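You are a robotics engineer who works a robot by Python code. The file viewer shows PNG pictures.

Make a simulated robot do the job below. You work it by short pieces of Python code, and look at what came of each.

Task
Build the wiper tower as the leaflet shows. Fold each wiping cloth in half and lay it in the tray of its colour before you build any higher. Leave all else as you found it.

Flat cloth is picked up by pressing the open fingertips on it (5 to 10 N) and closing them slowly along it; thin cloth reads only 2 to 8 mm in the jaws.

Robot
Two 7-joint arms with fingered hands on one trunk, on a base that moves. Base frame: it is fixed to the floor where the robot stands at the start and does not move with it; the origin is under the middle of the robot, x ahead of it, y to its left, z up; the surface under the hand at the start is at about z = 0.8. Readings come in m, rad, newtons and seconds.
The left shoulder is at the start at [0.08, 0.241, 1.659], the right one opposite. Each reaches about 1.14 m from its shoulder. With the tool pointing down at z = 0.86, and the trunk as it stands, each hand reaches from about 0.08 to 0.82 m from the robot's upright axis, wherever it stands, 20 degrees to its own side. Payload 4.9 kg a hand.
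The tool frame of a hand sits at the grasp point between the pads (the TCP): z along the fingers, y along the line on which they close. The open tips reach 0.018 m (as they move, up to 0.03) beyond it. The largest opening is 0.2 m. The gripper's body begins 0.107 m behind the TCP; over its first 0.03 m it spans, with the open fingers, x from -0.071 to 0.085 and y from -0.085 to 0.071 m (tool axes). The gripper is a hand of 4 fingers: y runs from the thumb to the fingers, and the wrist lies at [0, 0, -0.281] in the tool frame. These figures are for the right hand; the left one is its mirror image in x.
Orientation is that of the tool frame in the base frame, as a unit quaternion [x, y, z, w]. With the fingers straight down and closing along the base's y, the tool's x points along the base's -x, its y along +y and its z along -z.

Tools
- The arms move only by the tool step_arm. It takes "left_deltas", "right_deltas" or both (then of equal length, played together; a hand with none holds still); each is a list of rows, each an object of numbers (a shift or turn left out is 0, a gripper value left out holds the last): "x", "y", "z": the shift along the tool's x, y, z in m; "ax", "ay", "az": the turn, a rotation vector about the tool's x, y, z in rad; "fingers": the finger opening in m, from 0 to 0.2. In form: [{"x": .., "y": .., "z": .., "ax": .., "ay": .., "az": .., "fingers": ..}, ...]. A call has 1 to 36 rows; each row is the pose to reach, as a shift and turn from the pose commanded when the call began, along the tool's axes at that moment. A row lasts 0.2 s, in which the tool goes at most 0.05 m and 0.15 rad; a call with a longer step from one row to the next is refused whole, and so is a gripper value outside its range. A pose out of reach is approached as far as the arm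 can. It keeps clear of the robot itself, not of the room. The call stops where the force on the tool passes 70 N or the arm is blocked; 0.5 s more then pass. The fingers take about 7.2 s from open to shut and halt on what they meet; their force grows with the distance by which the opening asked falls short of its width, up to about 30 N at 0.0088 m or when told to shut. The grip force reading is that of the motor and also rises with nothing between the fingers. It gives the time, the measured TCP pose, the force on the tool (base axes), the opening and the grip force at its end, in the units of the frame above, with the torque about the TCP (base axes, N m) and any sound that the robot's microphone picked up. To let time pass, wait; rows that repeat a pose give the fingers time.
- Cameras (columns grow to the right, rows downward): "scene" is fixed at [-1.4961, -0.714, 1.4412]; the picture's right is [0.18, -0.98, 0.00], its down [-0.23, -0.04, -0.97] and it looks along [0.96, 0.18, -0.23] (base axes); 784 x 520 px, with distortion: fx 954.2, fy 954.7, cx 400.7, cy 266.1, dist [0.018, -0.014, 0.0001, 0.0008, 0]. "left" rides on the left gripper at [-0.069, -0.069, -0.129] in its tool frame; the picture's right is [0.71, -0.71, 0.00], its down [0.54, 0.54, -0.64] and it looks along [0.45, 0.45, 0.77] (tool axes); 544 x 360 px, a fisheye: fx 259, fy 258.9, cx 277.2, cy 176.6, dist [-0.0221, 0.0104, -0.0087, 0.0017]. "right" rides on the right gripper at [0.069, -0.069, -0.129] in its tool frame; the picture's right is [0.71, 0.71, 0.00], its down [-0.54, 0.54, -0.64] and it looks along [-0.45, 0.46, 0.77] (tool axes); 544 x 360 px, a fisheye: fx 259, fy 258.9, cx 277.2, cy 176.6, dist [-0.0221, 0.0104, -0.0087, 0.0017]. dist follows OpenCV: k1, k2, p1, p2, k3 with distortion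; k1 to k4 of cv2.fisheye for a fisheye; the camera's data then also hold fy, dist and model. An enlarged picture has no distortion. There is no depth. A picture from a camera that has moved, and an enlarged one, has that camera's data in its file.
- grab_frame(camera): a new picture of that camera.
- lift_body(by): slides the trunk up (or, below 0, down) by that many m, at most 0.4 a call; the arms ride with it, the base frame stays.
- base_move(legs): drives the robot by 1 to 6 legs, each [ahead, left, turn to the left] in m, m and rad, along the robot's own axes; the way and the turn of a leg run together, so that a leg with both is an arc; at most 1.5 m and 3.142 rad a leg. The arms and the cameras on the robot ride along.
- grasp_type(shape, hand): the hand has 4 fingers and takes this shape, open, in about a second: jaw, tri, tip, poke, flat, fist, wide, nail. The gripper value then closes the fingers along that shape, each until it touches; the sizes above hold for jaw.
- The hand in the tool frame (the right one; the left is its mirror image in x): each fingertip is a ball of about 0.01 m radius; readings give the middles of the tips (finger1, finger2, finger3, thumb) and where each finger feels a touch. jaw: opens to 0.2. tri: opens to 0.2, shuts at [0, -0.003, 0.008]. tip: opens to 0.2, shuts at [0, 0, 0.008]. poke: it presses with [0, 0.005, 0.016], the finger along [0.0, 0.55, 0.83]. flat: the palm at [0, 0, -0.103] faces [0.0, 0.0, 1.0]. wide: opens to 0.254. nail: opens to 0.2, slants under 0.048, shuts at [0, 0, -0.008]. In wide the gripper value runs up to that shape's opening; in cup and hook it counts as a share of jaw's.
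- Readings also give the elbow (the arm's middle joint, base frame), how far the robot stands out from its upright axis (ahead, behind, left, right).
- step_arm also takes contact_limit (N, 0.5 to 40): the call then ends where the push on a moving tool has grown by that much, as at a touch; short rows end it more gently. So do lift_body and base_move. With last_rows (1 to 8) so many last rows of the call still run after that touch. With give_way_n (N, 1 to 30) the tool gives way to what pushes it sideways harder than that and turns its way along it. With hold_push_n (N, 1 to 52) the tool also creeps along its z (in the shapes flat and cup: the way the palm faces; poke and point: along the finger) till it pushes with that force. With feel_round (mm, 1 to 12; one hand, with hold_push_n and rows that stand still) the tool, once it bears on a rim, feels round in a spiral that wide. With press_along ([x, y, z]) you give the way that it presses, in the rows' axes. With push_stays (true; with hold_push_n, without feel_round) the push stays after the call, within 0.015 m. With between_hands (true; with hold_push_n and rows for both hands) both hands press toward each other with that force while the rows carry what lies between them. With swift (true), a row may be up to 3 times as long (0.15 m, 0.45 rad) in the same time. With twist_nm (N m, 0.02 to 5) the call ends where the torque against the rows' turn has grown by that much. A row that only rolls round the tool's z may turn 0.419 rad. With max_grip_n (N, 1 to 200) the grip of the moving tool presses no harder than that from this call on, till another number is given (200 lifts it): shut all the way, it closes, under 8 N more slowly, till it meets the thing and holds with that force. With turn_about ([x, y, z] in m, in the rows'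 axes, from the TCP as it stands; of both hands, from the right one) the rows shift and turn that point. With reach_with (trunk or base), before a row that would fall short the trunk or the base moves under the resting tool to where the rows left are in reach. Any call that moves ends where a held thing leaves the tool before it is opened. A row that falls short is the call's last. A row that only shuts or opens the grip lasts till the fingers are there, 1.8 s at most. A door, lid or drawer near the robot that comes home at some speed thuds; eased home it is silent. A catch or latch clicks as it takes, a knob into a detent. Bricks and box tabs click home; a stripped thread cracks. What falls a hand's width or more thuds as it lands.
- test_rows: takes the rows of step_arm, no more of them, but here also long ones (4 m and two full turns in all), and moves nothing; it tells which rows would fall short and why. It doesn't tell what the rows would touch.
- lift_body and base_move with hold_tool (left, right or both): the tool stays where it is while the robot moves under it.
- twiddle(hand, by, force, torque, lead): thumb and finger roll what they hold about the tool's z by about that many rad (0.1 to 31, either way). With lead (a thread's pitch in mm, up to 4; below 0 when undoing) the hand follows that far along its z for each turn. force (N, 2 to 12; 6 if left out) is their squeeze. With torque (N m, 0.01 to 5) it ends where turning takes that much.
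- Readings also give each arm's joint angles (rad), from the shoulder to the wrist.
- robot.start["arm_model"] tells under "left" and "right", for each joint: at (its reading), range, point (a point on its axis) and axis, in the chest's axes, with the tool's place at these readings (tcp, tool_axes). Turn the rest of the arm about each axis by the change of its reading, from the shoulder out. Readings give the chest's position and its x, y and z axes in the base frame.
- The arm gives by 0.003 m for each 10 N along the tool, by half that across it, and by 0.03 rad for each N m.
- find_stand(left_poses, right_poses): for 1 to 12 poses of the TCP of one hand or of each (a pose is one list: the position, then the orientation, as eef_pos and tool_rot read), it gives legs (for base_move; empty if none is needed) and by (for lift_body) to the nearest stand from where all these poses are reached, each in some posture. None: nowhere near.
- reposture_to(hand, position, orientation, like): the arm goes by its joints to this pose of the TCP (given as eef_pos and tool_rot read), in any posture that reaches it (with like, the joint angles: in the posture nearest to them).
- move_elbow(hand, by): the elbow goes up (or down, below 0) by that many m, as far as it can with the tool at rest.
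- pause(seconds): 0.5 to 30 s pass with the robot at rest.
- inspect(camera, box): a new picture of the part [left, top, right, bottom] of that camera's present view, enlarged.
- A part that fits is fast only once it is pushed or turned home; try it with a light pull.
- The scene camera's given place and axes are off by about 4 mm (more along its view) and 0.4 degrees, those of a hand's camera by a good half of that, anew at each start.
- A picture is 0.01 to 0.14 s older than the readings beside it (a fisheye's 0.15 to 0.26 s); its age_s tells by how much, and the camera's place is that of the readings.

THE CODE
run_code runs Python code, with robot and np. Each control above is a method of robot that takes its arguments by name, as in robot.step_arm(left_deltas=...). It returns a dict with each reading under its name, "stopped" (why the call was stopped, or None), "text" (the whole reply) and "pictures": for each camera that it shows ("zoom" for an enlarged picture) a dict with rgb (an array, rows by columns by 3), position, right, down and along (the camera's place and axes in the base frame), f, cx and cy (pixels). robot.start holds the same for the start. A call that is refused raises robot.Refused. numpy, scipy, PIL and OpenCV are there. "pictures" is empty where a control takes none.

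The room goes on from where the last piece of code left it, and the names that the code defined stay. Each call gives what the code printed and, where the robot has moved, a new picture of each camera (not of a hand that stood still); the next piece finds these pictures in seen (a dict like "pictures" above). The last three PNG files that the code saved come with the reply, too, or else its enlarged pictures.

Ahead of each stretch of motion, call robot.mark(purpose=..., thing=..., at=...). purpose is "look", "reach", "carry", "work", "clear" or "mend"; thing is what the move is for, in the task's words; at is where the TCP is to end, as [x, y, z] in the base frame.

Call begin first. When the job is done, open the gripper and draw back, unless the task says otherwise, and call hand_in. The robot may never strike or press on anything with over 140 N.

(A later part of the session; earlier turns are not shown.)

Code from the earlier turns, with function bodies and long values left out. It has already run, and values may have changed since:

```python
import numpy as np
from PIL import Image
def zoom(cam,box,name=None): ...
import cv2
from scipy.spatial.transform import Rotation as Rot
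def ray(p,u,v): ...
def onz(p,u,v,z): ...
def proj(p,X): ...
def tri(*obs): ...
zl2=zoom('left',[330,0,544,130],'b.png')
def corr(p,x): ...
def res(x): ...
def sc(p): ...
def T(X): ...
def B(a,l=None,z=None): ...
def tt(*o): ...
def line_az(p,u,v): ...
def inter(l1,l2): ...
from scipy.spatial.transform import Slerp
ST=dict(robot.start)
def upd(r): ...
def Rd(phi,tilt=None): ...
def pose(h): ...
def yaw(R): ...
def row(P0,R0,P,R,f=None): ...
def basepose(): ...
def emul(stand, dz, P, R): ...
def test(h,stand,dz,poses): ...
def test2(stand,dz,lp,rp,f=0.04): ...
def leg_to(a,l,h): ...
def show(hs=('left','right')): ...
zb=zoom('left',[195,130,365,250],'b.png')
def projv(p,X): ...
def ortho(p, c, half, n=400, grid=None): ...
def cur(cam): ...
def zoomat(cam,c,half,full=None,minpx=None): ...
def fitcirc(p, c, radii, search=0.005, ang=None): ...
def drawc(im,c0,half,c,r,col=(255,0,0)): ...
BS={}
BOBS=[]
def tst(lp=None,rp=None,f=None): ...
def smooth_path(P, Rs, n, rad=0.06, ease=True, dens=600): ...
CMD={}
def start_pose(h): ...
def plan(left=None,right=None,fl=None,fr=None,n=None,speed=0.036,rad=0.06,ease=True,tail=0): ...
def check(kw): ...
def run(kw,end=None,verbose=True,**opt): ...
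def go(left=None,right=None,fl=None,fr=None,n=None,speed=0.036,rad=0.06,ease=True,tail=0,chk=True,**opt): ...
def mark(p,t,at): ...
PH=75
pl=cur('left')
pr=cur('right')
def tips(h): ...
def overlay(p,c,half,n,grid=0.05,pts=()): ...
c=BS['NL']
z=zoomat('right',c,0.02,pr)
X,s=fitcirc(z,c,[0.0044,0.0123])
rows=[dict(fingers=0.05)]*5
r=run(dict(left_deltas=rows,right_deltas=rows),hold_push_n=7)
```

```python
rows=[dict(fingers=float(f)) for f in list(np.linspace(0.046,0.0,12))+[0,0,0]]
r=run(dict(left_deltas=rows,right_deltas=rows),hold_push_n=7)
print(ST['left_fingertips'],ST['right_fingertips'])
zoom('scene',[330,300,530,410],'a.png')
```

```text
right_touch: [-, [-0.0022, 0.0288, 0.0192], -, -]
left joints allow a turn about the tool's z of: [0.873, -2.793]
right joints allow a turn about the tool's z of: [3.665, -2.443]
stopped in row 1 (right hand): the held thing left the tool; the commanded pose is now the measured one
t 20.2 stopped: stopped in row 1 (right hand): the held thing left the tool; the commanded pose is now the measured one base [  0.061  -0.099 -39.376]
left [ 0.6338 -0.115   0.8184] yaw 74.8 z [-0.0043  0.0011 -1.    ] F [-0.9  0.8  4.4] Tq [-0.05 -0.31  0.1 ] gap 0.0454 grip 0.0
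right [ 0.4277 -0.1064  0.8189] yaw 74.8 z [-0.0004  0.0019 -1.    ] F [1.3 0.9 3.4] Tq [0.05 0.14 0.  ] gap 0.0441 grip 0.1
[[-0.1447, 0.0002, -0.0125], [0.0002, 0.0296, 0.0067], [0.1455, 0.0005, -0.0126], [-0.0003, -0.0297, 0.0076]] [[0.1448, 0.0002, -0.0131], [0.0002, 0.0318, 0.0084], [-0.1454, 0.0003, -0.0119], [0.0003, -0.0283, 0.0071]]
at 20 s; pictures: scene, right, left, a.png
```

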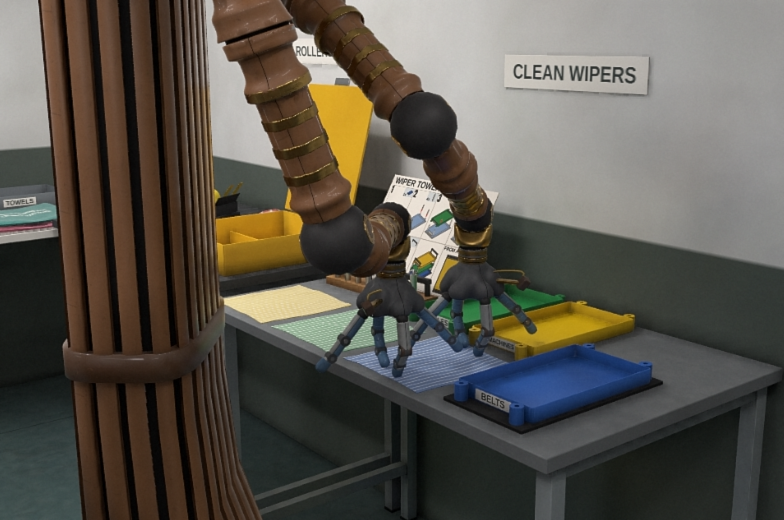

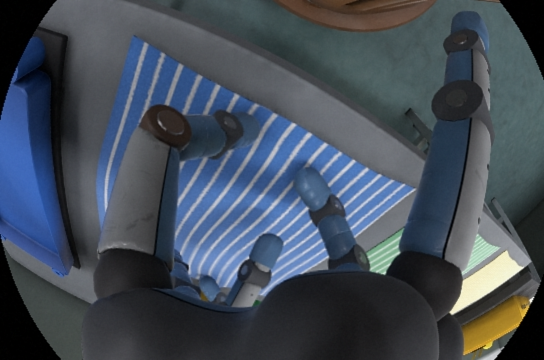

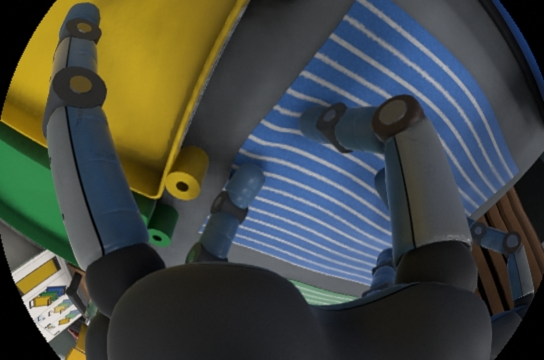

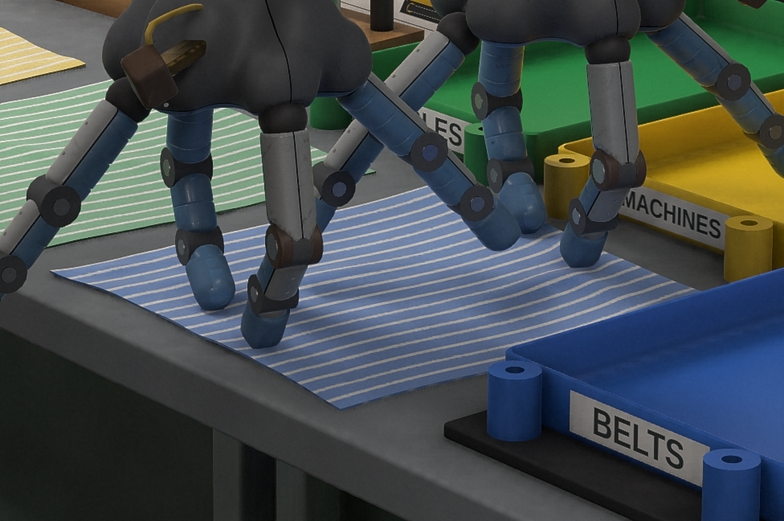

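```python
rows=[dict(fingers=float(f)) for f in list(np.linspace(0.040,0.0,11))+[0,0,0]]
r=run(dict(left_deltas=rows,right_deltas=rows),hold_push_n=7)
print(ST['left_fingertips'],ST['right_fingertips'])
zoom('scene',[330,300,530,410],'a.png')
```

```text
left joints allow a turn about the tool's z of: [0.873, -2.793]
right joints allow a turn about the tool's z of: [3.665, -2.443]
stopped in row 5 (left hand): the held thing left the tool; the commanded pose is now the measured one
t 22.8 stopped: stopped in row 5 (left hand): the held thing left the tool; the commanded pose is now the measured one base [  0.061  -0.099 -39.376]
left [ 0.6334 -0.1159  0.8149] yaw 74.8 z [-0.0043  0.0011 -1.    ] F [-0.6  0.2  0.5] Tq [-0.11 -0.13  0.06] gap 0.0161 grip 22.7
right [ 0.4278 -0.1069  0.8159] yaw 74.8 z [-0.0019 -0.0004 -1.    ] F [ 0.2 -0.9  1.1] Tq [ 0.18 -0.03  0.02] gap 0.0144 grip 22.4
[[-0.138, 0.0005, -0.0068], [-0.0005, 0.0057, 0.0003], [0.1368, -0.0004, -0.0064], [0.0003, -0.0094, 0.0013]] [[0.1273, -0.0004, 0.0004], [-0.0002, 0.0037, -0.003], [-0.128, -0.0002, 0.0004], [0.0, -0.0099, 0.0027]]
at 23 s; pictures: scene, right, left, a.png
```

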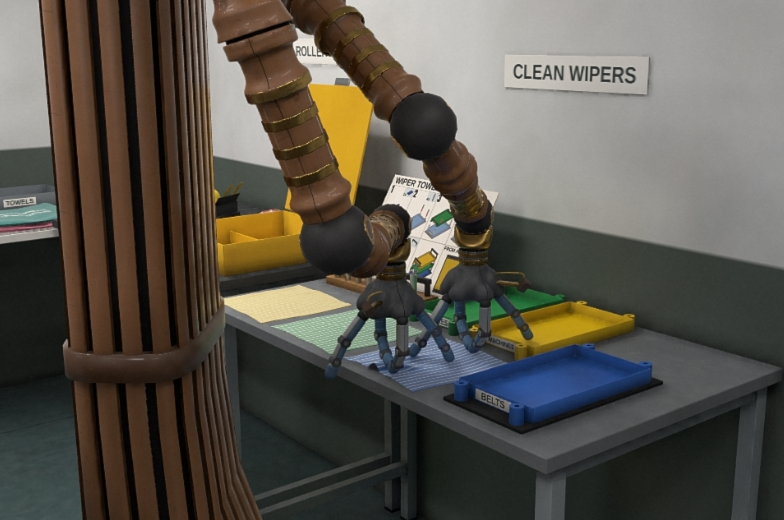

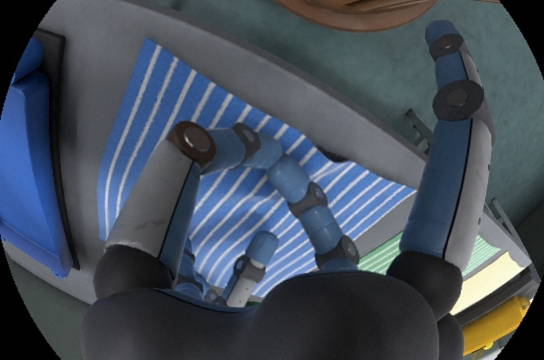

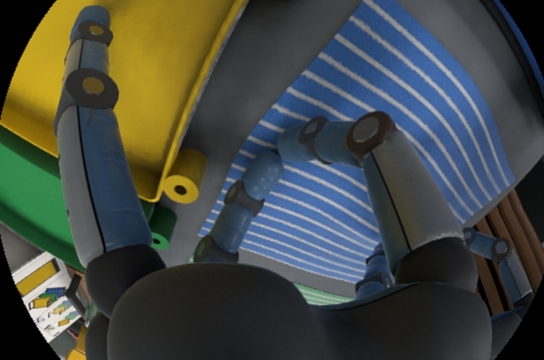

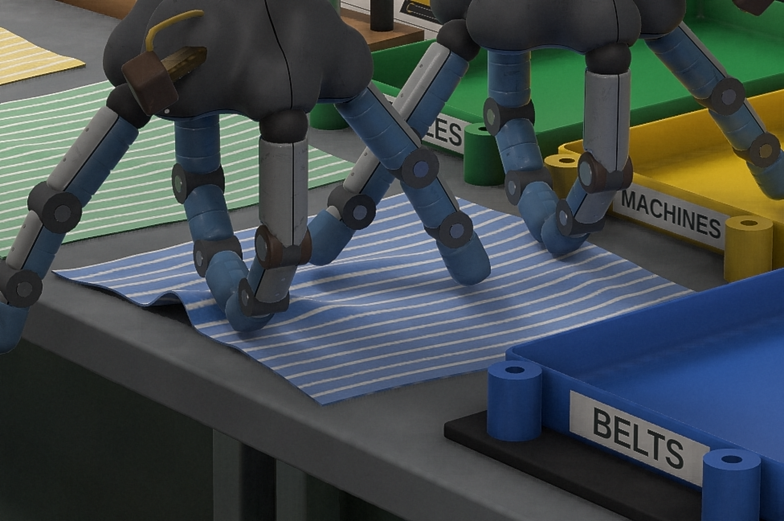

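```python
print(r['text'])
a=zoom('right',[200,90,380,240]); b=zoom('left',[190,90,370,240])
Image.fromarray(np.hstack([a['rgb'],b['rgb']])).save('a.png')
zoom('scene',[355,335,435,390],'b.png')
```

```text
clock: 22.8
left_eef_pos: [0.4014, -0.5035, 0.8149]
left_tool_rot: [0.472, 0.882, 0.001, -0.002]
left_wrist_force: [-0.3, 0.5, 0.5]
left_mean force: [0.29, 1.24, 5.92]
left_torque: [-0.17, -0.03, 0.06]
left_finger_gap: 0.0161
left_grasp_force: 22.7
left_shape: tip
left_fingertips: [[-0.138, 0.0005, -0.0068], [-0.0005, 0.0057, 0.0003], [0.1368, -0.0004, -0.0064], [0.0003, -0.0094, 0.0013]]
left_joint angles: [-0.812, 0.969, 2.283, 1.744, -0.764, -1.124, 0.635]
left_elbow: [0.044, -0.455, 1.303]
right_eef_pos: [0.2523, -0.3616, 0.8159]
right_tool_rot: [0.472, 0.882, 0.0, -0.001]
right_wrist_force: [-0.4, -0.8, 1.1]
right_mean force: [0.71, 0.33, 6.81]
right_torque: [0.12, -0.14, 0.02]
right_finger_gap: 0.0144
right_grasp_force: 22.4
right_shape: tip
right_fingertips: [[0.1273, -0.0004, 0.0004], [-0.0002, 0.0037, -0.003], [-0.128, -0.0002, 0.0004], [0.0, -0.0099, 0.0027]]
right_joint angles: [-0.159, 0.311, -1.306, 1.44, 0.298, -1.525, -0.555]
right_elbow: [-0.16, -0.36, 1.156]
left joints allow a turn about the tool's z of: [0.873, -2.793]
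right joints allow a turn about the tool's z of: [3.665, -2.443]
trunk travel left (down, up): [-0.596, 0.244]
robot x, y, heading: [-0.019, -0.1147, -1.404]
stands out: [0.6, 0.3, 0.42, 0.33]
chest position: [-0.0181, -0.1193, 1.5781]
chest axes: [[0.1652, -0.9862, -0.0028], [0.9863, 0.1652, -0.0006], [0.0011, -0.0027, 1.0]]
stopped in row 5 (left hand): the held thing left the tool; the commanded pose is now the measured one
at 24 s; pictures: a.png, b.png
```

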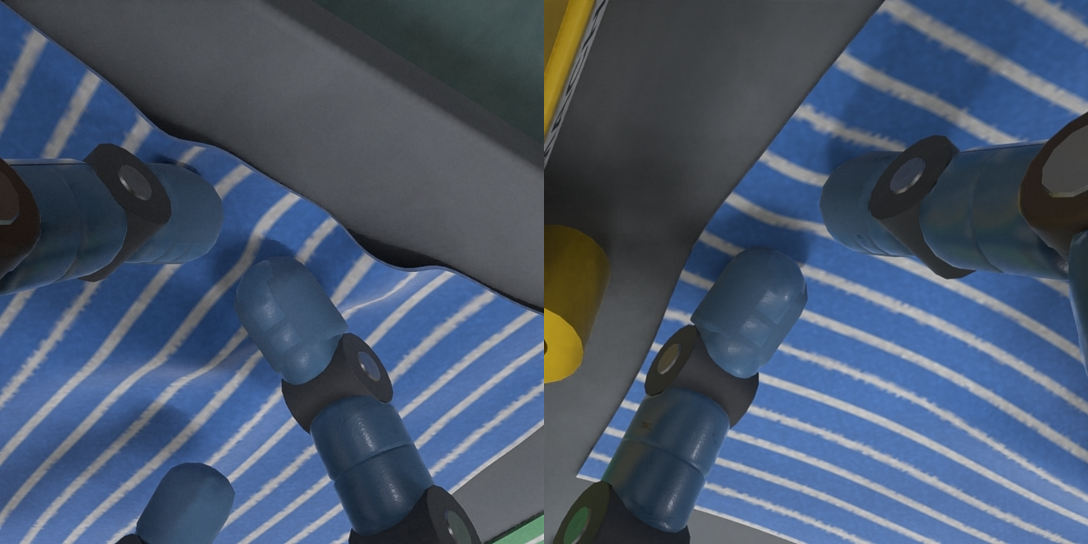

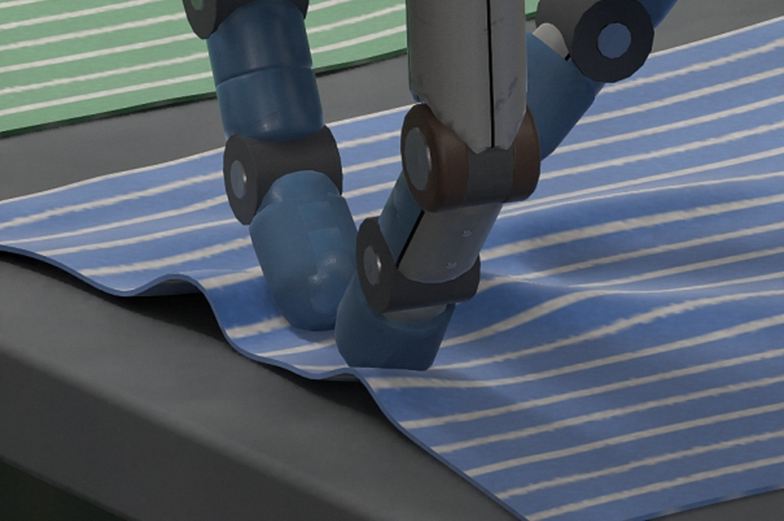

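```python
PH=77
mark('mend','blue wiping cloth',(0.631,-0.116,0.82))
r=go(left=[((0.633,-0.116,0.84),Rd(PH)),((0.631,-0.116,0.84),Rd(PH))],right=[((0.429,-0.107,0.84),Rd(PH)),((0.433,-0.104,0.84),Rd(PH))],fl=0.1,fr=0.1,n=6,tail=1)
print(ST['left_fingertips'],ST['right_fingertips'])
pl=cur('left');pr=cur('right')
c=(0.54,-0.11,0.801)
Image.fromarray(np.hstack([overlay(p,c,0.18,540,0.05,tips('left')+tips('right')) for p in(pl,pr)])).save('a.png')
```

```text
left joints allow a turn about the tool's z of: [0.873, -2.793]
right joints allow a turn about the tool's z of: [3.84, -2.443]
t 25.1 stopped: None base [  0.061  -0.099 -39.376]
left [ 0.6309 -0.1156  0.8395] yaw 77.1 z [ 0.0015 -0.0058 -1.    ] F [0.6 0.2 0.3] Tq [-0.06  0.03  0.09] gap 0.0999 grip 0.0
right [ 0.4325 -0.1044  0.8395] yaw 76.8 z [-0.0044  0.001  -1.    ] F [ 0.4 -0.  -0.7] Tq [ 0.02 -0.02  0.09] gap 0.1007 grip 0.1
[[-0.1458, -0.0004, -0.0133], [-0.0001, 0.0603, 0.0076], [0.1465, -0.0003, -0.0125], [0.0, -0.0591, 0.008]] [[0.1441, -0.0004, -0.0135], [-0.0002, 0.0605, 0.0087], [-0.1471, 0.0003, -0.0132], [-0.0006, -0.0597, 0.0082]]
at 25 s; pictures: scene, right, left, a.png
```

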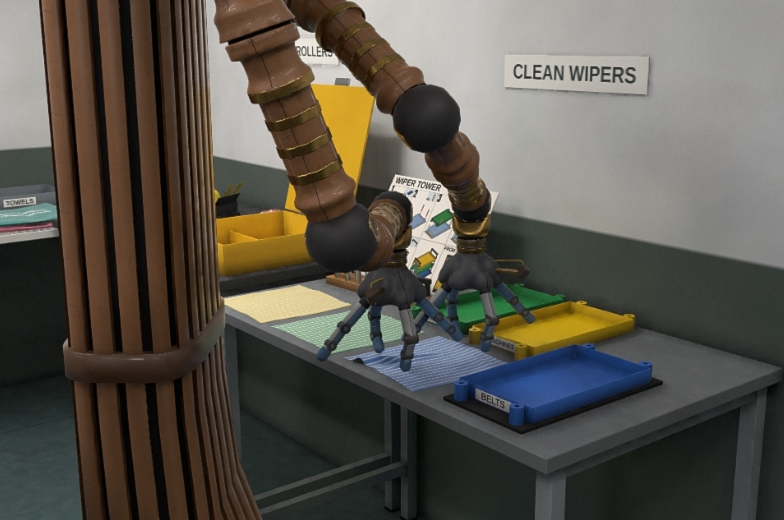

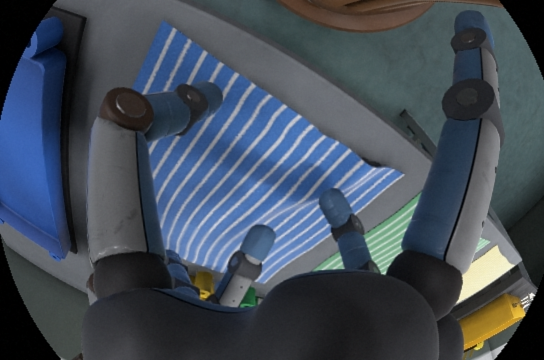

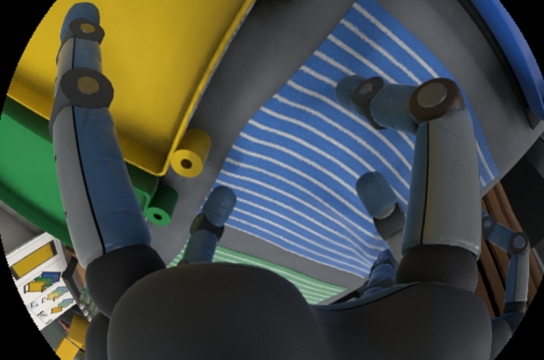

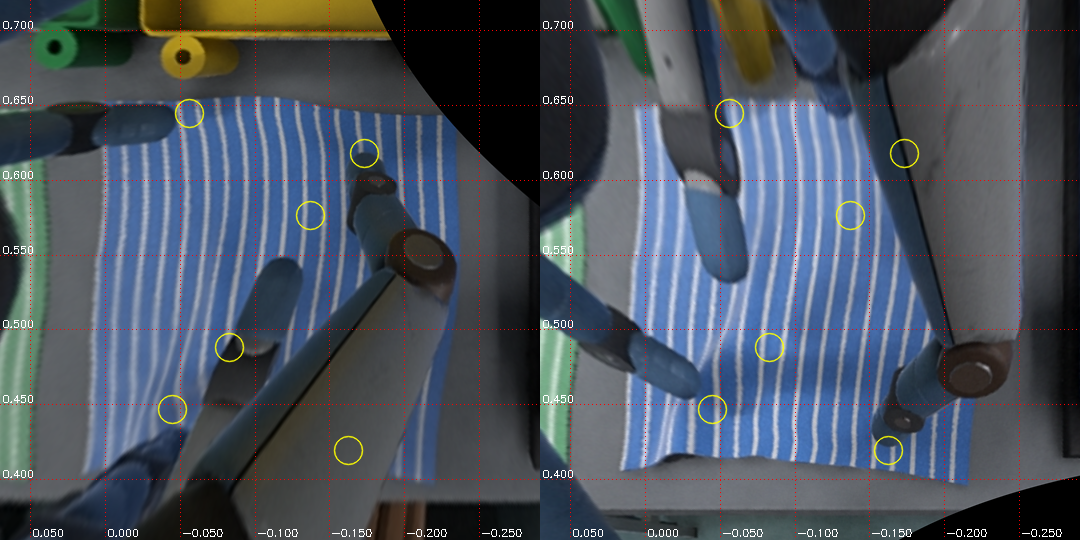

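```python
def brief():
    for h in('left','right'):
        t=ST[h+'_fingertips']; print('  ',h[0],'z %.4f'%ST[h+'_eef_pos'][2],'Fz',ST[h+'_wrist_force'][2],'gap',ST[h+'_finger_gap'],'grip',ST[h+'_grasp_force'],t[1],t[3],'spare',t[0][0])
def raw(**kw):
    r=upd(robot.step_arm(**kw)); 
    for k in ('left','right'):
        if k+'_deltas' in kw: CMD.pop(k,None)
    print('t',ST['clock'],r['stopped'],[l for l in r['text'].split('\n') if 'touch' in l]); brief(); return r
r=go(left=[((0.630,-0.116,0.823),Rd(PH))],right=[((0.435,-0.099,0.823),Rd(PH))],n=4)
mark('work','blue wiping cloth',(0.630,-0.116,0.818))
rows=[dict(fingers=0.1)]*4
r=raw(left_deltas=rows,right_deltas=rows,hold_push_n=5)
rows=[dict(fingers=float(f)) for f in (0.096,0.092,0.088,0.084)]
r=raw(left_deltas=rows,right_deltas=rows,hold_push_n=5)
zoom('scene',[330,300,530,410],'a.png')
```

```text
left joints allow a turn about the tool's z of: [0.873, -2.793]
right joints allow a turn about the tool's z of: [3.84, -2.269]
t 26.2 stopped: None base [  0.061  -0.099 -39.376]
left [ 0.6299 -0.1157  0.8222] yaw 77.0 z [ 0.0015 -0.0058 -1.    ] F [-1.9  0.6  1.5] Tq [-0.14 -0.39  0.08] gap 0.0999 grip 0.1
right [ 0.4345 -0.0993  0.8225] yaw 76.8 z [-0.0029  0.0034 -1.    ] F [ 0.8 -0.3 -0.1] Tq [0.14 0.15 0.  ] gap 0.1007 grip 0.2
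t 27.4 None []
   l z 0.8205 Fz 3.8 gap 0.0999 grip 0.1 [-0.0001, 0.0603, 0.0076] [0.0, -0.0591, 0.008] spare -0.1458
   r z 0.8194 Fz 6.0 gap 0.1013 grip 0.0 [-0.0002, 0.0605, 0.0087] [-0.0006, -0.0597, 0.0082] spare 0.1441
t 28.6 stopped in row 1 (left hand): the held thing left the tool; the commanded pose is now the measured one []
   l z 0.8198 Fz 3.0 gap 0.0948 grip 0.0 [0.0002, 0.0552, 0.0083] [-0.0002, -0.0578, 0.0079] spare -0.145
   r z 0.8193 Fz 4.5 gap 0.0933 grip 0.1 [0.0003, 0.055, 0.0072] [0.0002, -0.0555, 0.0084] spare 0.1463
at 29 s; pictures: scene, right, left, a.png
```

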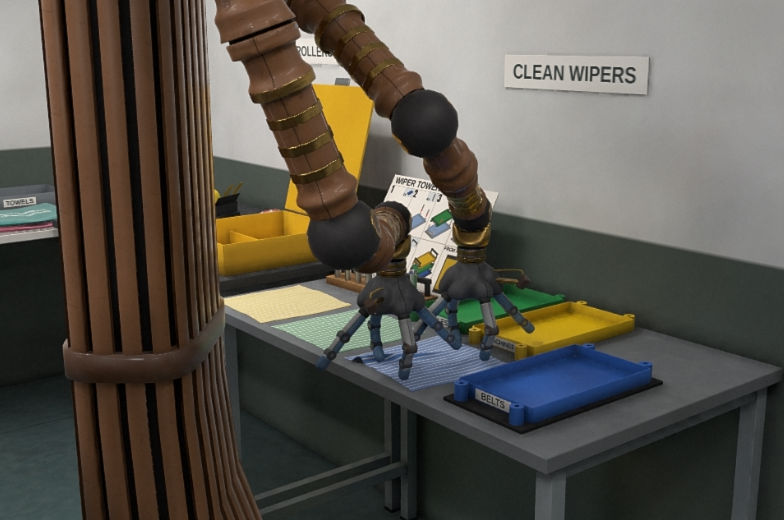

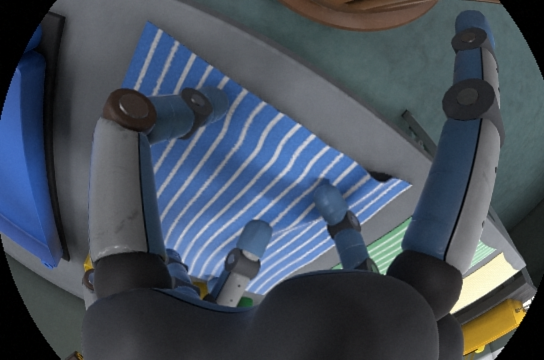

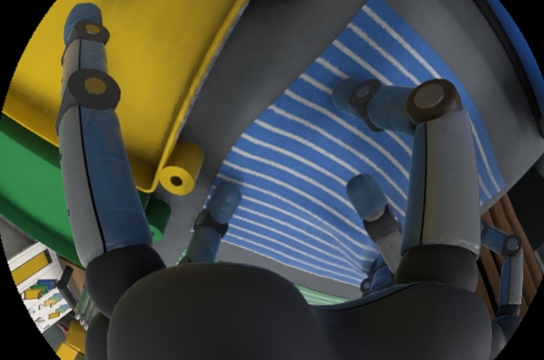

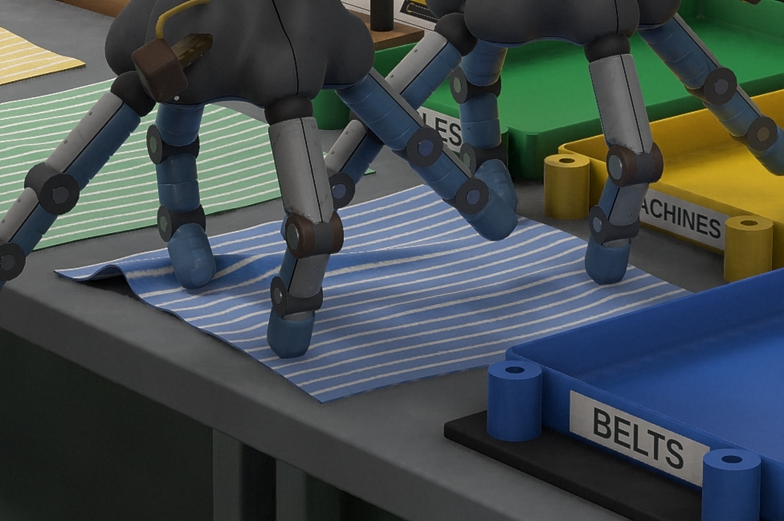

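```python
rows=[dict(fingers=float(f)) for f in (0.085,0.08,0.075,0.07)]
r=raw(left_deltas=rows,right_deltas=rows,hold_push_n=6,max_grip_n=5)
zoom('scene',[330,300,530,410],'a.png')
```

```text
t 31.3 None ['right_touch: [-, -, -, [-0.0011, -0.0464, 0.018]]']
   l z 0.8182 Fz 7.1 gap 0.076 grip 5.1 [-0.0001, 0.0462, 0.007] [0.0005, -0.0432, 0.0057] spare -0.1273
   r z 0.8180 Fz 4.7 gap 0.0739 grip 4.9 [-0.0003, 0.0431, 0.0051] [0.0001, -0.0436, 0.0069] spare 0.1213
at 31 s; pictures: scene, right, left, a.png
```

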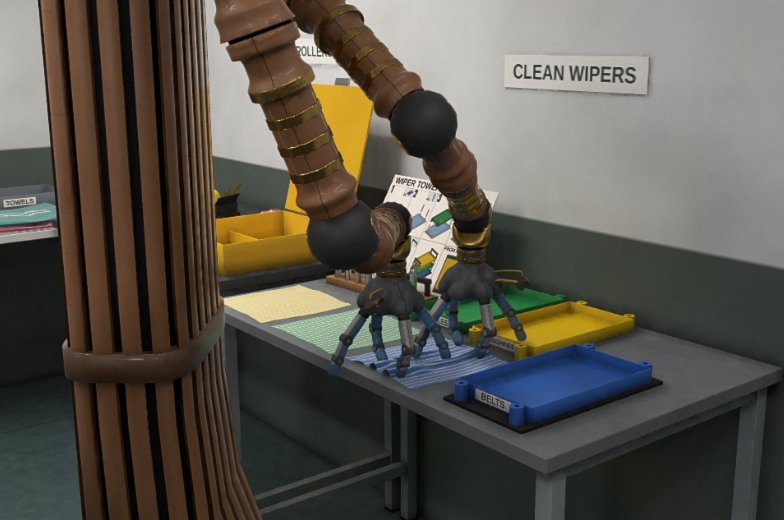

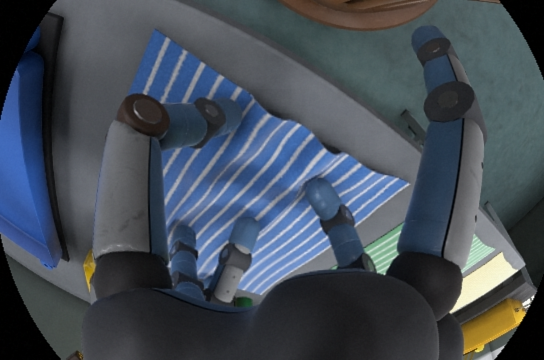

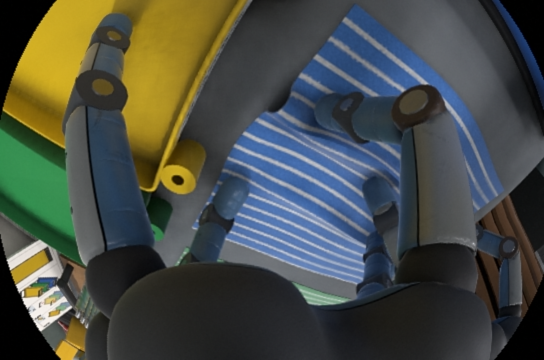

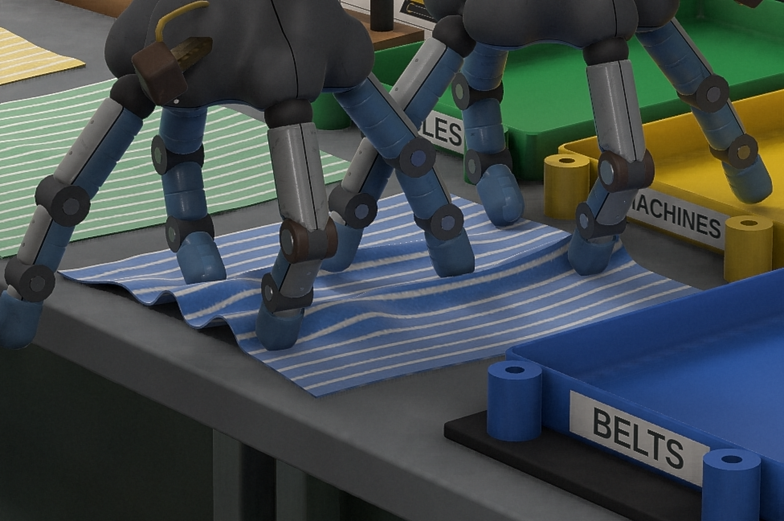

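```python
print(ST['left_fingertips'],ST['right_fingertips'])
rows=[dict(fingers=float(f)) for f in (0.06,0.05,0.04)]
r=raw(left_deltas=rows,right_deltas=rows,hold_push_n=6,max_grip_n=5)
print(ST['left_fingertips'],ST['right_fingertips'])
zoom('scene',[330,300,530,410],'a.png')
```

```text
[[-0.1273, 0.0, 0.0006], [-0.0001, 0.0462, 0.007], [0.127, 0.0005, 0.0002], [0.0005, -0.0432, 0.0057]] [[0.1213, 0.0001, 0.0046], [-0.0003, 0.0431, 0.0051], [-0.1213, 0.0002, 0.004], [0.0001, -0.0436, 0.0069]]
t 33.0 None ['left_touch: [-, -, -, [0.0044, -0.0407, 0.0177]]', 'right_touch: [-, -, -, [-0.0011, -0.0421, 0.0175]]']
   l z 0.8182 Fz 5.5 gap 0.0665 grip 4.9 [0.0002, 0.0397, 0.0059] [-0.0003, -0.0387, 0.0069] spare -0.1221
   r z 0.8178 Fz 6.3 gap 0.0644 grip 4.5 [0.0, 0.0356, 0.0058] [-0.0006, -0.0407, 0.0068] spare 0.1213
[[-0.1221, -0.0003, 0.0046], [0.0002, 0.0397, 0.0059], [0.1213, -0.0008, 0.0025], [-0.0003, -0.0387, 0.0069]] [[0.1213, 0.0001, 0.0046], [0.0, 0.0356, 0.0058], [-0.1213, 0.0002, 0.004], [-0.0006, -0.0407, 0.0068]]
at 33 s; pictures: scene, right, left, a.png
```

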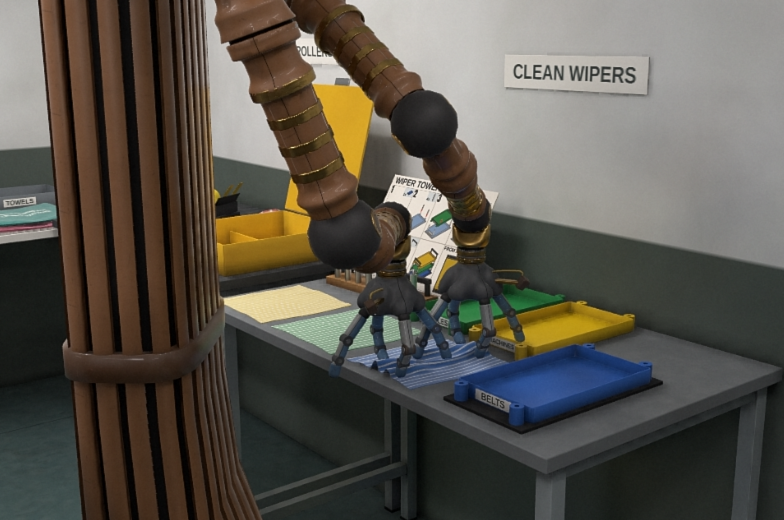

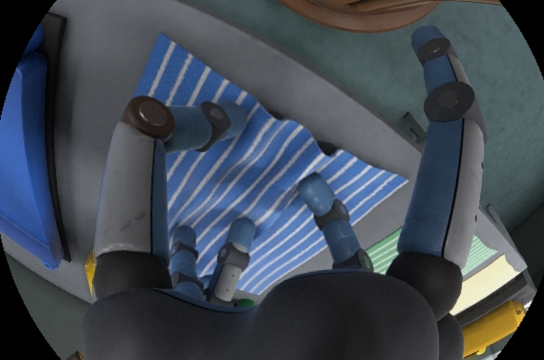

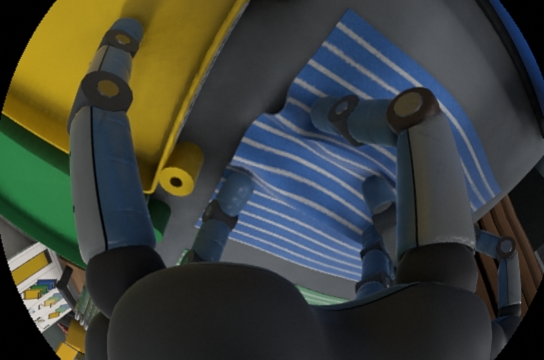

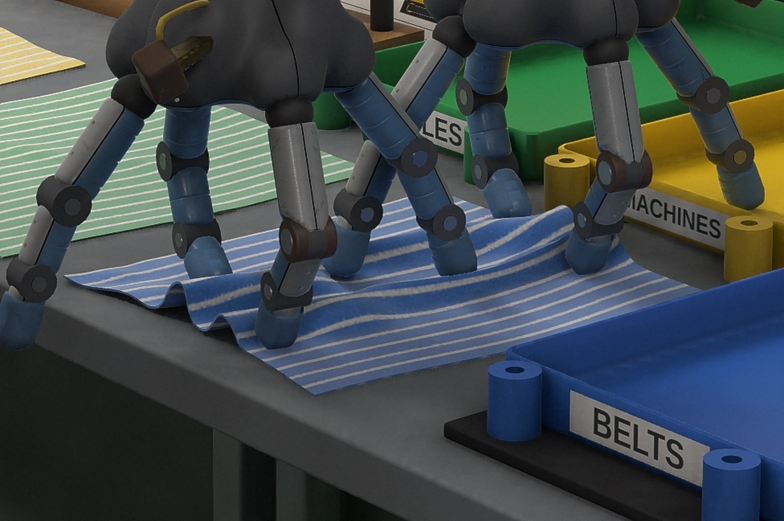

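```python
a=zoom('right',[130,20,420,260]); b=zoom('left',[170,0,420,250])
Image.fromarray(np.hstack([a['rgb'],b['rgb']])).save('a.png')
Image.fromarray(np.hstack([ortho(zb,(0.525,-0.11,0.801),0.15,540,0.05),ortho(zl2,(0.525,0.175,0.801),0.15,540,0.05)])).save('b.png')
```

```text
at 33 s; pictures: a.png, b.png
```

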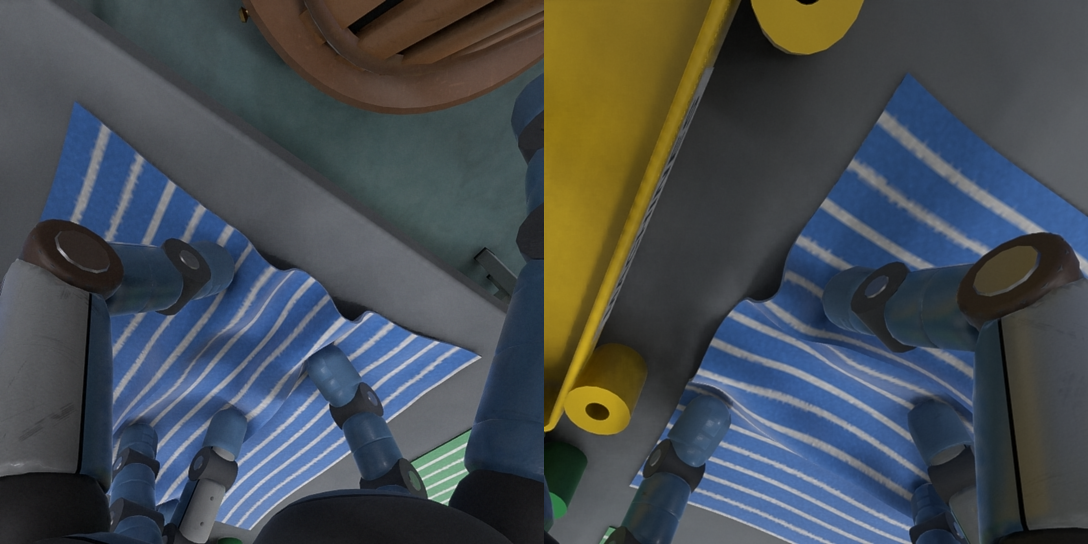

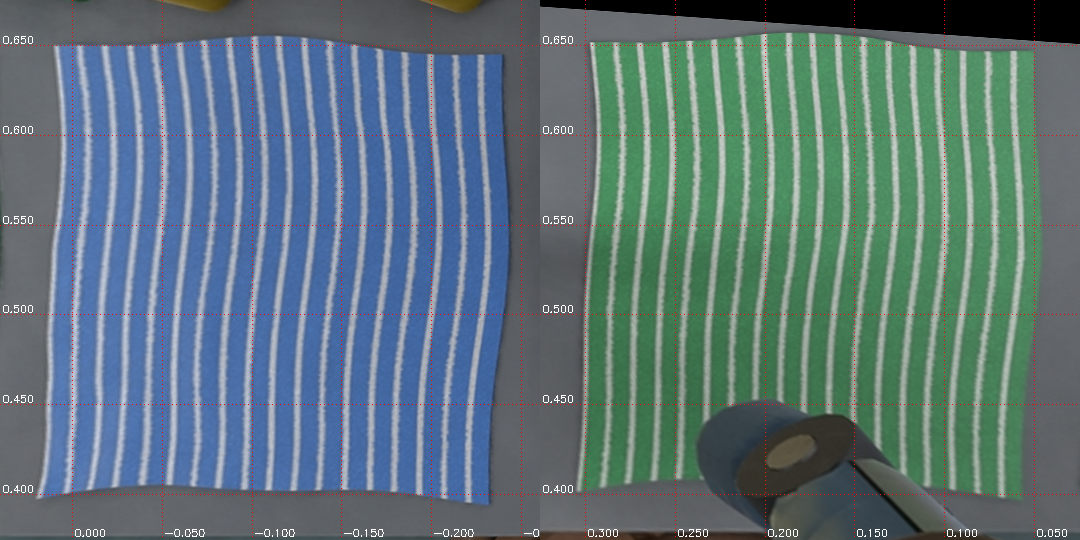

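```python
mark('mend','blue wiping cloth',(0.630,-0.116,0.82))
rows=[dict(fingers=float(f)) for f in (0.07,0.077,0.084,0.091,0.098,0.104,0.104)]
r=raw(left_deltas=rows,right_deltas=rows,hold_push_n=5)
zoom('scene',[330,300,530,410],'a.png')
```

```text
t 38.2 None ['right_touch: [-, -, -, [-0.0014, -0.0632, 0.0194]]']
   l z 0.8197 Fz 7.8 gap 0.1039 grip 0.0 [0.0005, 0.0603, 0.0079] [0.0002, -0.0628, 0.008] spare -0.1461
   r z 0.8191 Fz 6.0 gap 0.0999 grip 0.7 [0.0004, 0.0591, 0.0075] [0.0002, -0.0589, 0.0081] spare 0.132
at 38 s; pictures: scene, right, left, a.png
```

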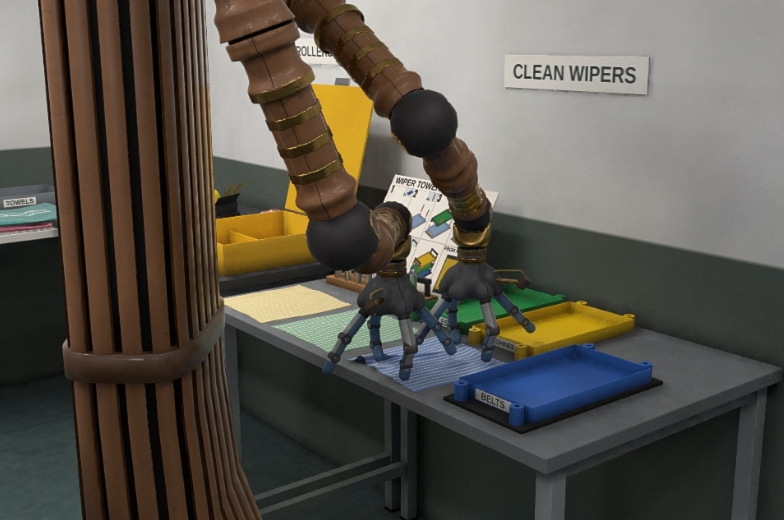

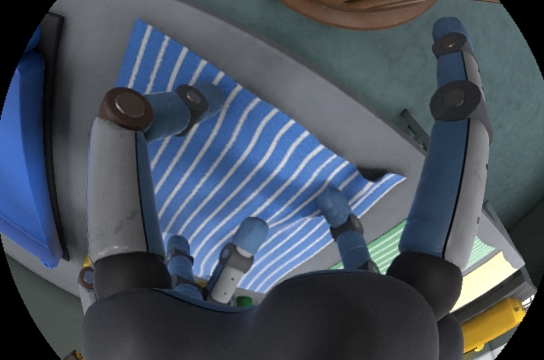

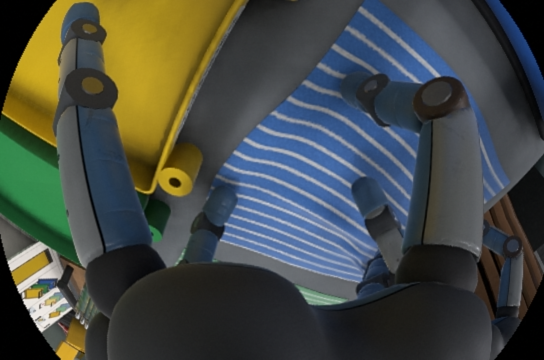

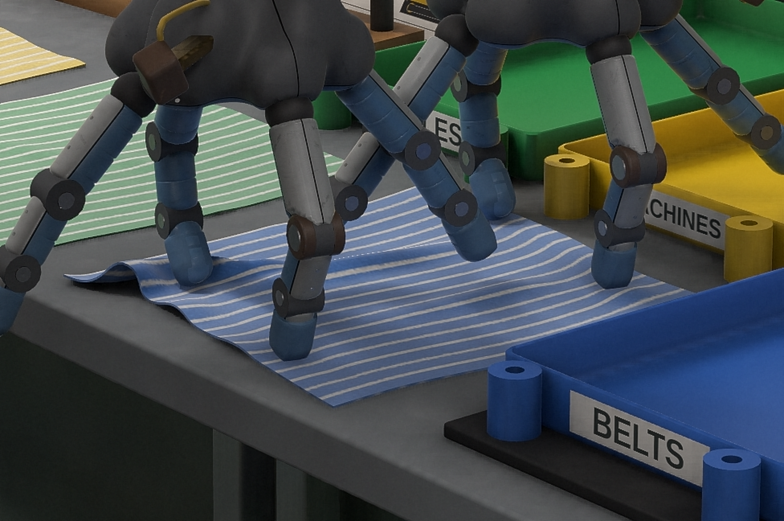

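```python
r=go(left=[((0.630,-0.116,0.842),Rd(PH))],right=[((0.435,-0.10,0.842),Rd(PH))],n=3)
rows=[dict(fingers=0.045)]*2
r=raw(left_deltas=rows,right_deltas=rows,max_grip_n=200)
pl=cur('left');pr=cur('right')
zl_=zoom('left',[170,0,420,250]); zr_=zoom('right',[130,20,420,260])
Image.fromarray(np.hstack([overlay(zl_,(0.6,-0.11,0.801),0.14,540,0.05,tips('left')),overlay(zr_,(0.46,-0.11,0.801),0.14,540,0.05,tips('right'))])).save('a.png')
```

```text
left joints allow a turn about the tool's z of: [0.873, -2.793]
right joints allow a turn about the tool's z of: [3.84, -2.269]
t 39.3 stopped: None base [  0.061  -0.099 -39.376]
left [ 0.631  -0.1141  0.839 ] yaw 77.1 z [ 0.0029 -0.0034 -1.    ] F [-1.3  0.  -1.7] Tq [-0.04 -0.24 -0.02] gap 0.1045 grip 0.0
right [ 0.4349 -0.1006  0.8398] yaw 76.8 z [-0.002  -0.0087 -1.    ] F [-0.2 -0.1 -1.3] Tq [-0.   -0.06  0.06] gap 0.1037 grip 0.1
t 41.6 None []
   l z 0.8390 Fz -1.5 gap 0.0446 grip 0.0 [-0.0008, 0.0323, 0.0085] [0.0001, -0.0336, 0.0083] spare -0.1461
   r z 0.8395 Fz -1.1 gap 0.0443 grip 0.1 [-0.0009, 0.0309, 0.0079] [-0.0001, -0.032, 0.0081] spare 0.145
at 42 s; pictures: scene, right, left, a.png
```

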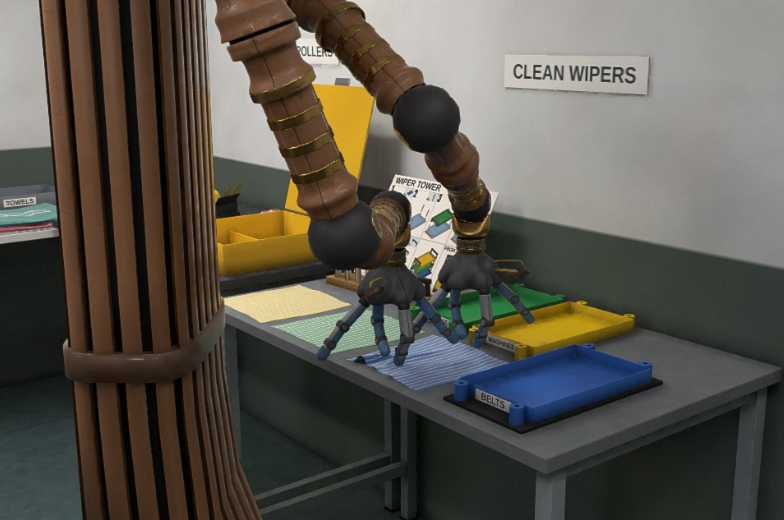

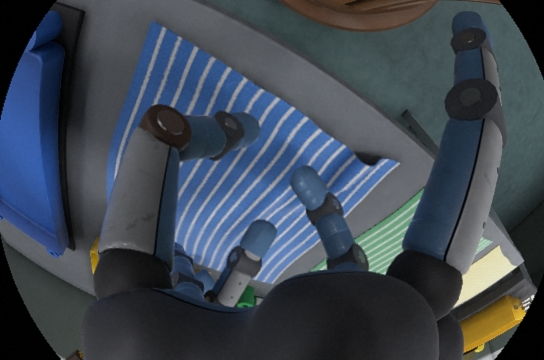

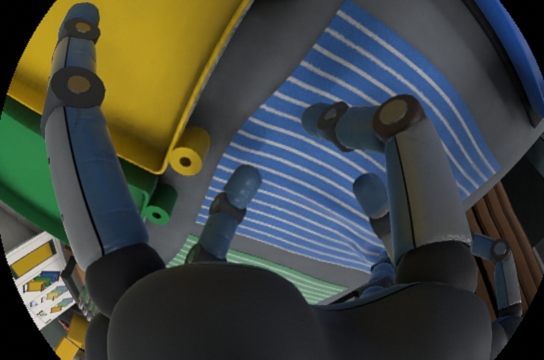

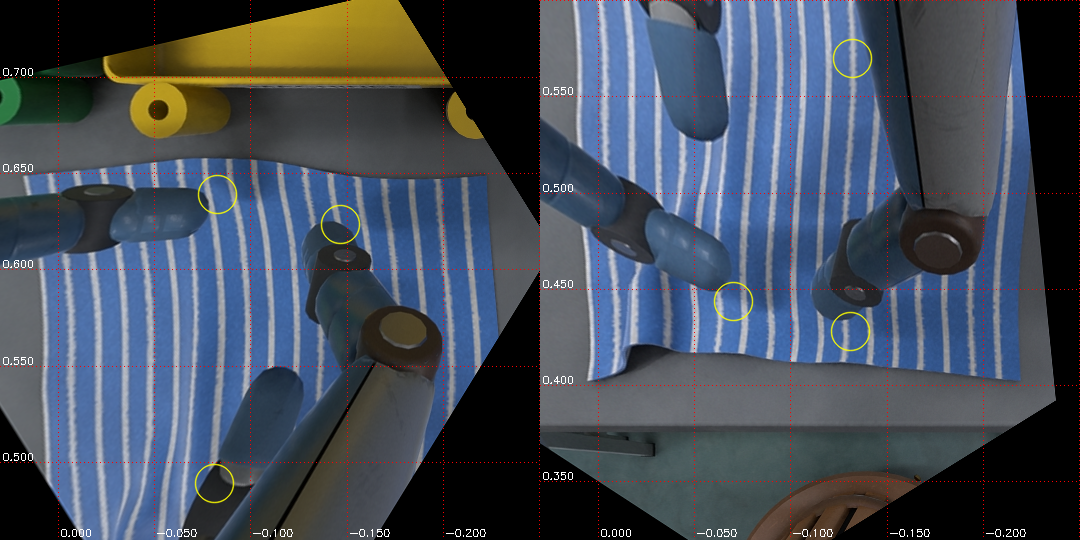

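```python
r=go(left=[((0.633,-0.106,0.833),Rd(PH)),((0.633,-0.106,0.822),Rd(PH))],right=[((0.434,-0.100,0.822),Rd(PH))],n=4,verbose=False)
mark('work','blue wiping cloth',(0.633,-0.106,0.818))
rows=[dict(fingers=0.045)]*4
r=raw(left_deltas=rows,right_deltas=rows,hold_push_n=6)
rows=[dict(fingers=0.0)]*3
r=raw(left_deltas=rows,right_deltas=rows,hold_push_n=6,max_grip_n=5)
zoom('scene',[330,300,530,410],'a.png')
```

```text
left joints allow a turn about the tool's z of: [0.873, -2.793]
right joints allow a turn about the tool's z of: [3.84, -2.269]
t 44.2 None []
   l z 0.8195 Fz 5.6 gap 0.0458 grip 0.1 [-0.0008, 0.0323, 0.0085] [0.0, -0.0319, 0.0087] spare -0.1461
   r z 0.8197 Fz 5.8 gap 0.0458 grip 0.0 [0.0005, 0.0314, 0.0088] [-0.0001, -0.032, 0.0081] spare 0.145
t 47.7 None ['right_touch: [-, -, -, [0.0005, -0.0218, 0.0166]]']
   l z 0.8178 Fz 0.9 gap 0.016 grip 4.7 [-0.0002, -0.0029, 0.0055] [0.0004, -0.026, 0.0056] spare -0.1323
   r z 0.8167 Fz 5.7 gap 0.0325 grip 4.4 [0.0005, 0.0192, 0.0047] [0.0002, -0.0212, 0.0051] spare 0.1215
at 48 s; pictures: scene, right, left, a.png
```

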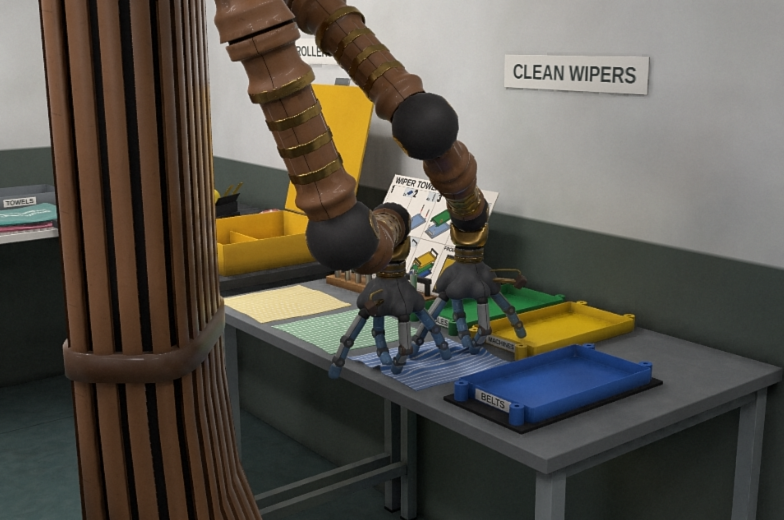

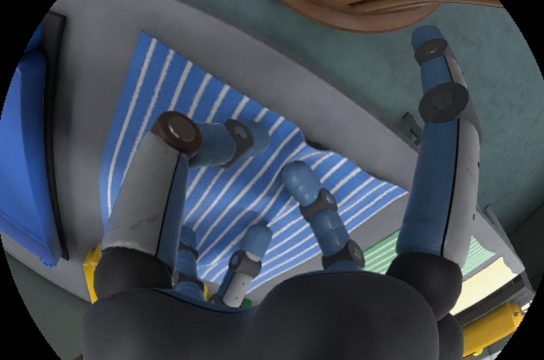

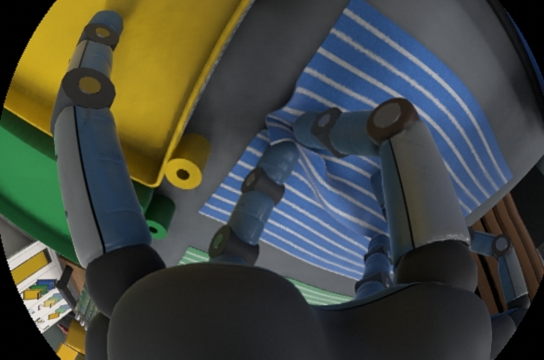

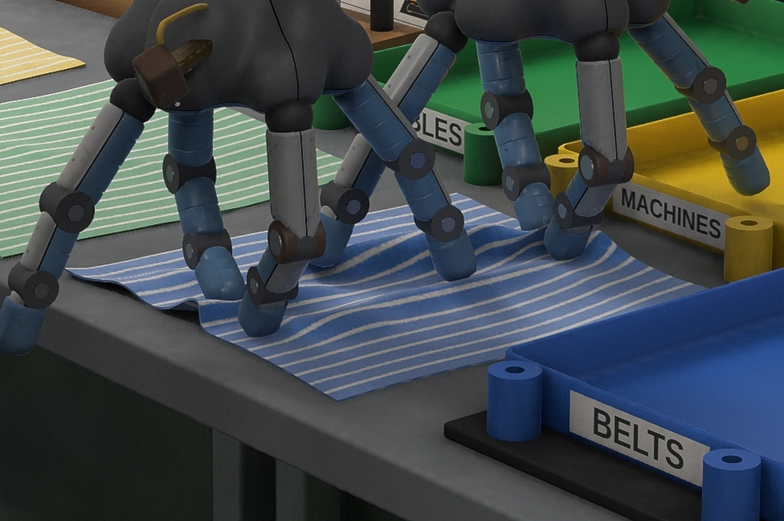

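```python
rows=[dict(fingers=0.0)]*3
r=raw(left_deltas=rows,right_deltas=rows,hold_push_n=5,max_grip_n=8)
a=zoom('right',[200,90,380,240]); b=zoom('left',[190,70,370,220])
Image.fromarray(np.hstack([a['rgb'],b['rgb']])).save('a.png')
zoom('scene',[350,320,500,400],'b.png')
```

```text
t 49.0 None ['left_touch: [[-0.1177, 0.0003, 0.0139], -, -, [0.0007, -0.027, 0.0182]]']
   l z 0.8180 Fz 6.3 gap 0.0129 grip 7.9 [-0.0002, -0.0076, 0.0047] [0.0004, -0.026, 0.0075] spare -0.1177
   r z 0.8160 Fz 3.5 gap 0.027 grip 7.6 [0.0002, 0.0131, 0.0028] [-0.0005, -0.016, 0.0047] spare 0.1163
at 49 s; pictures: scene, right, left, a.png, b.png
```

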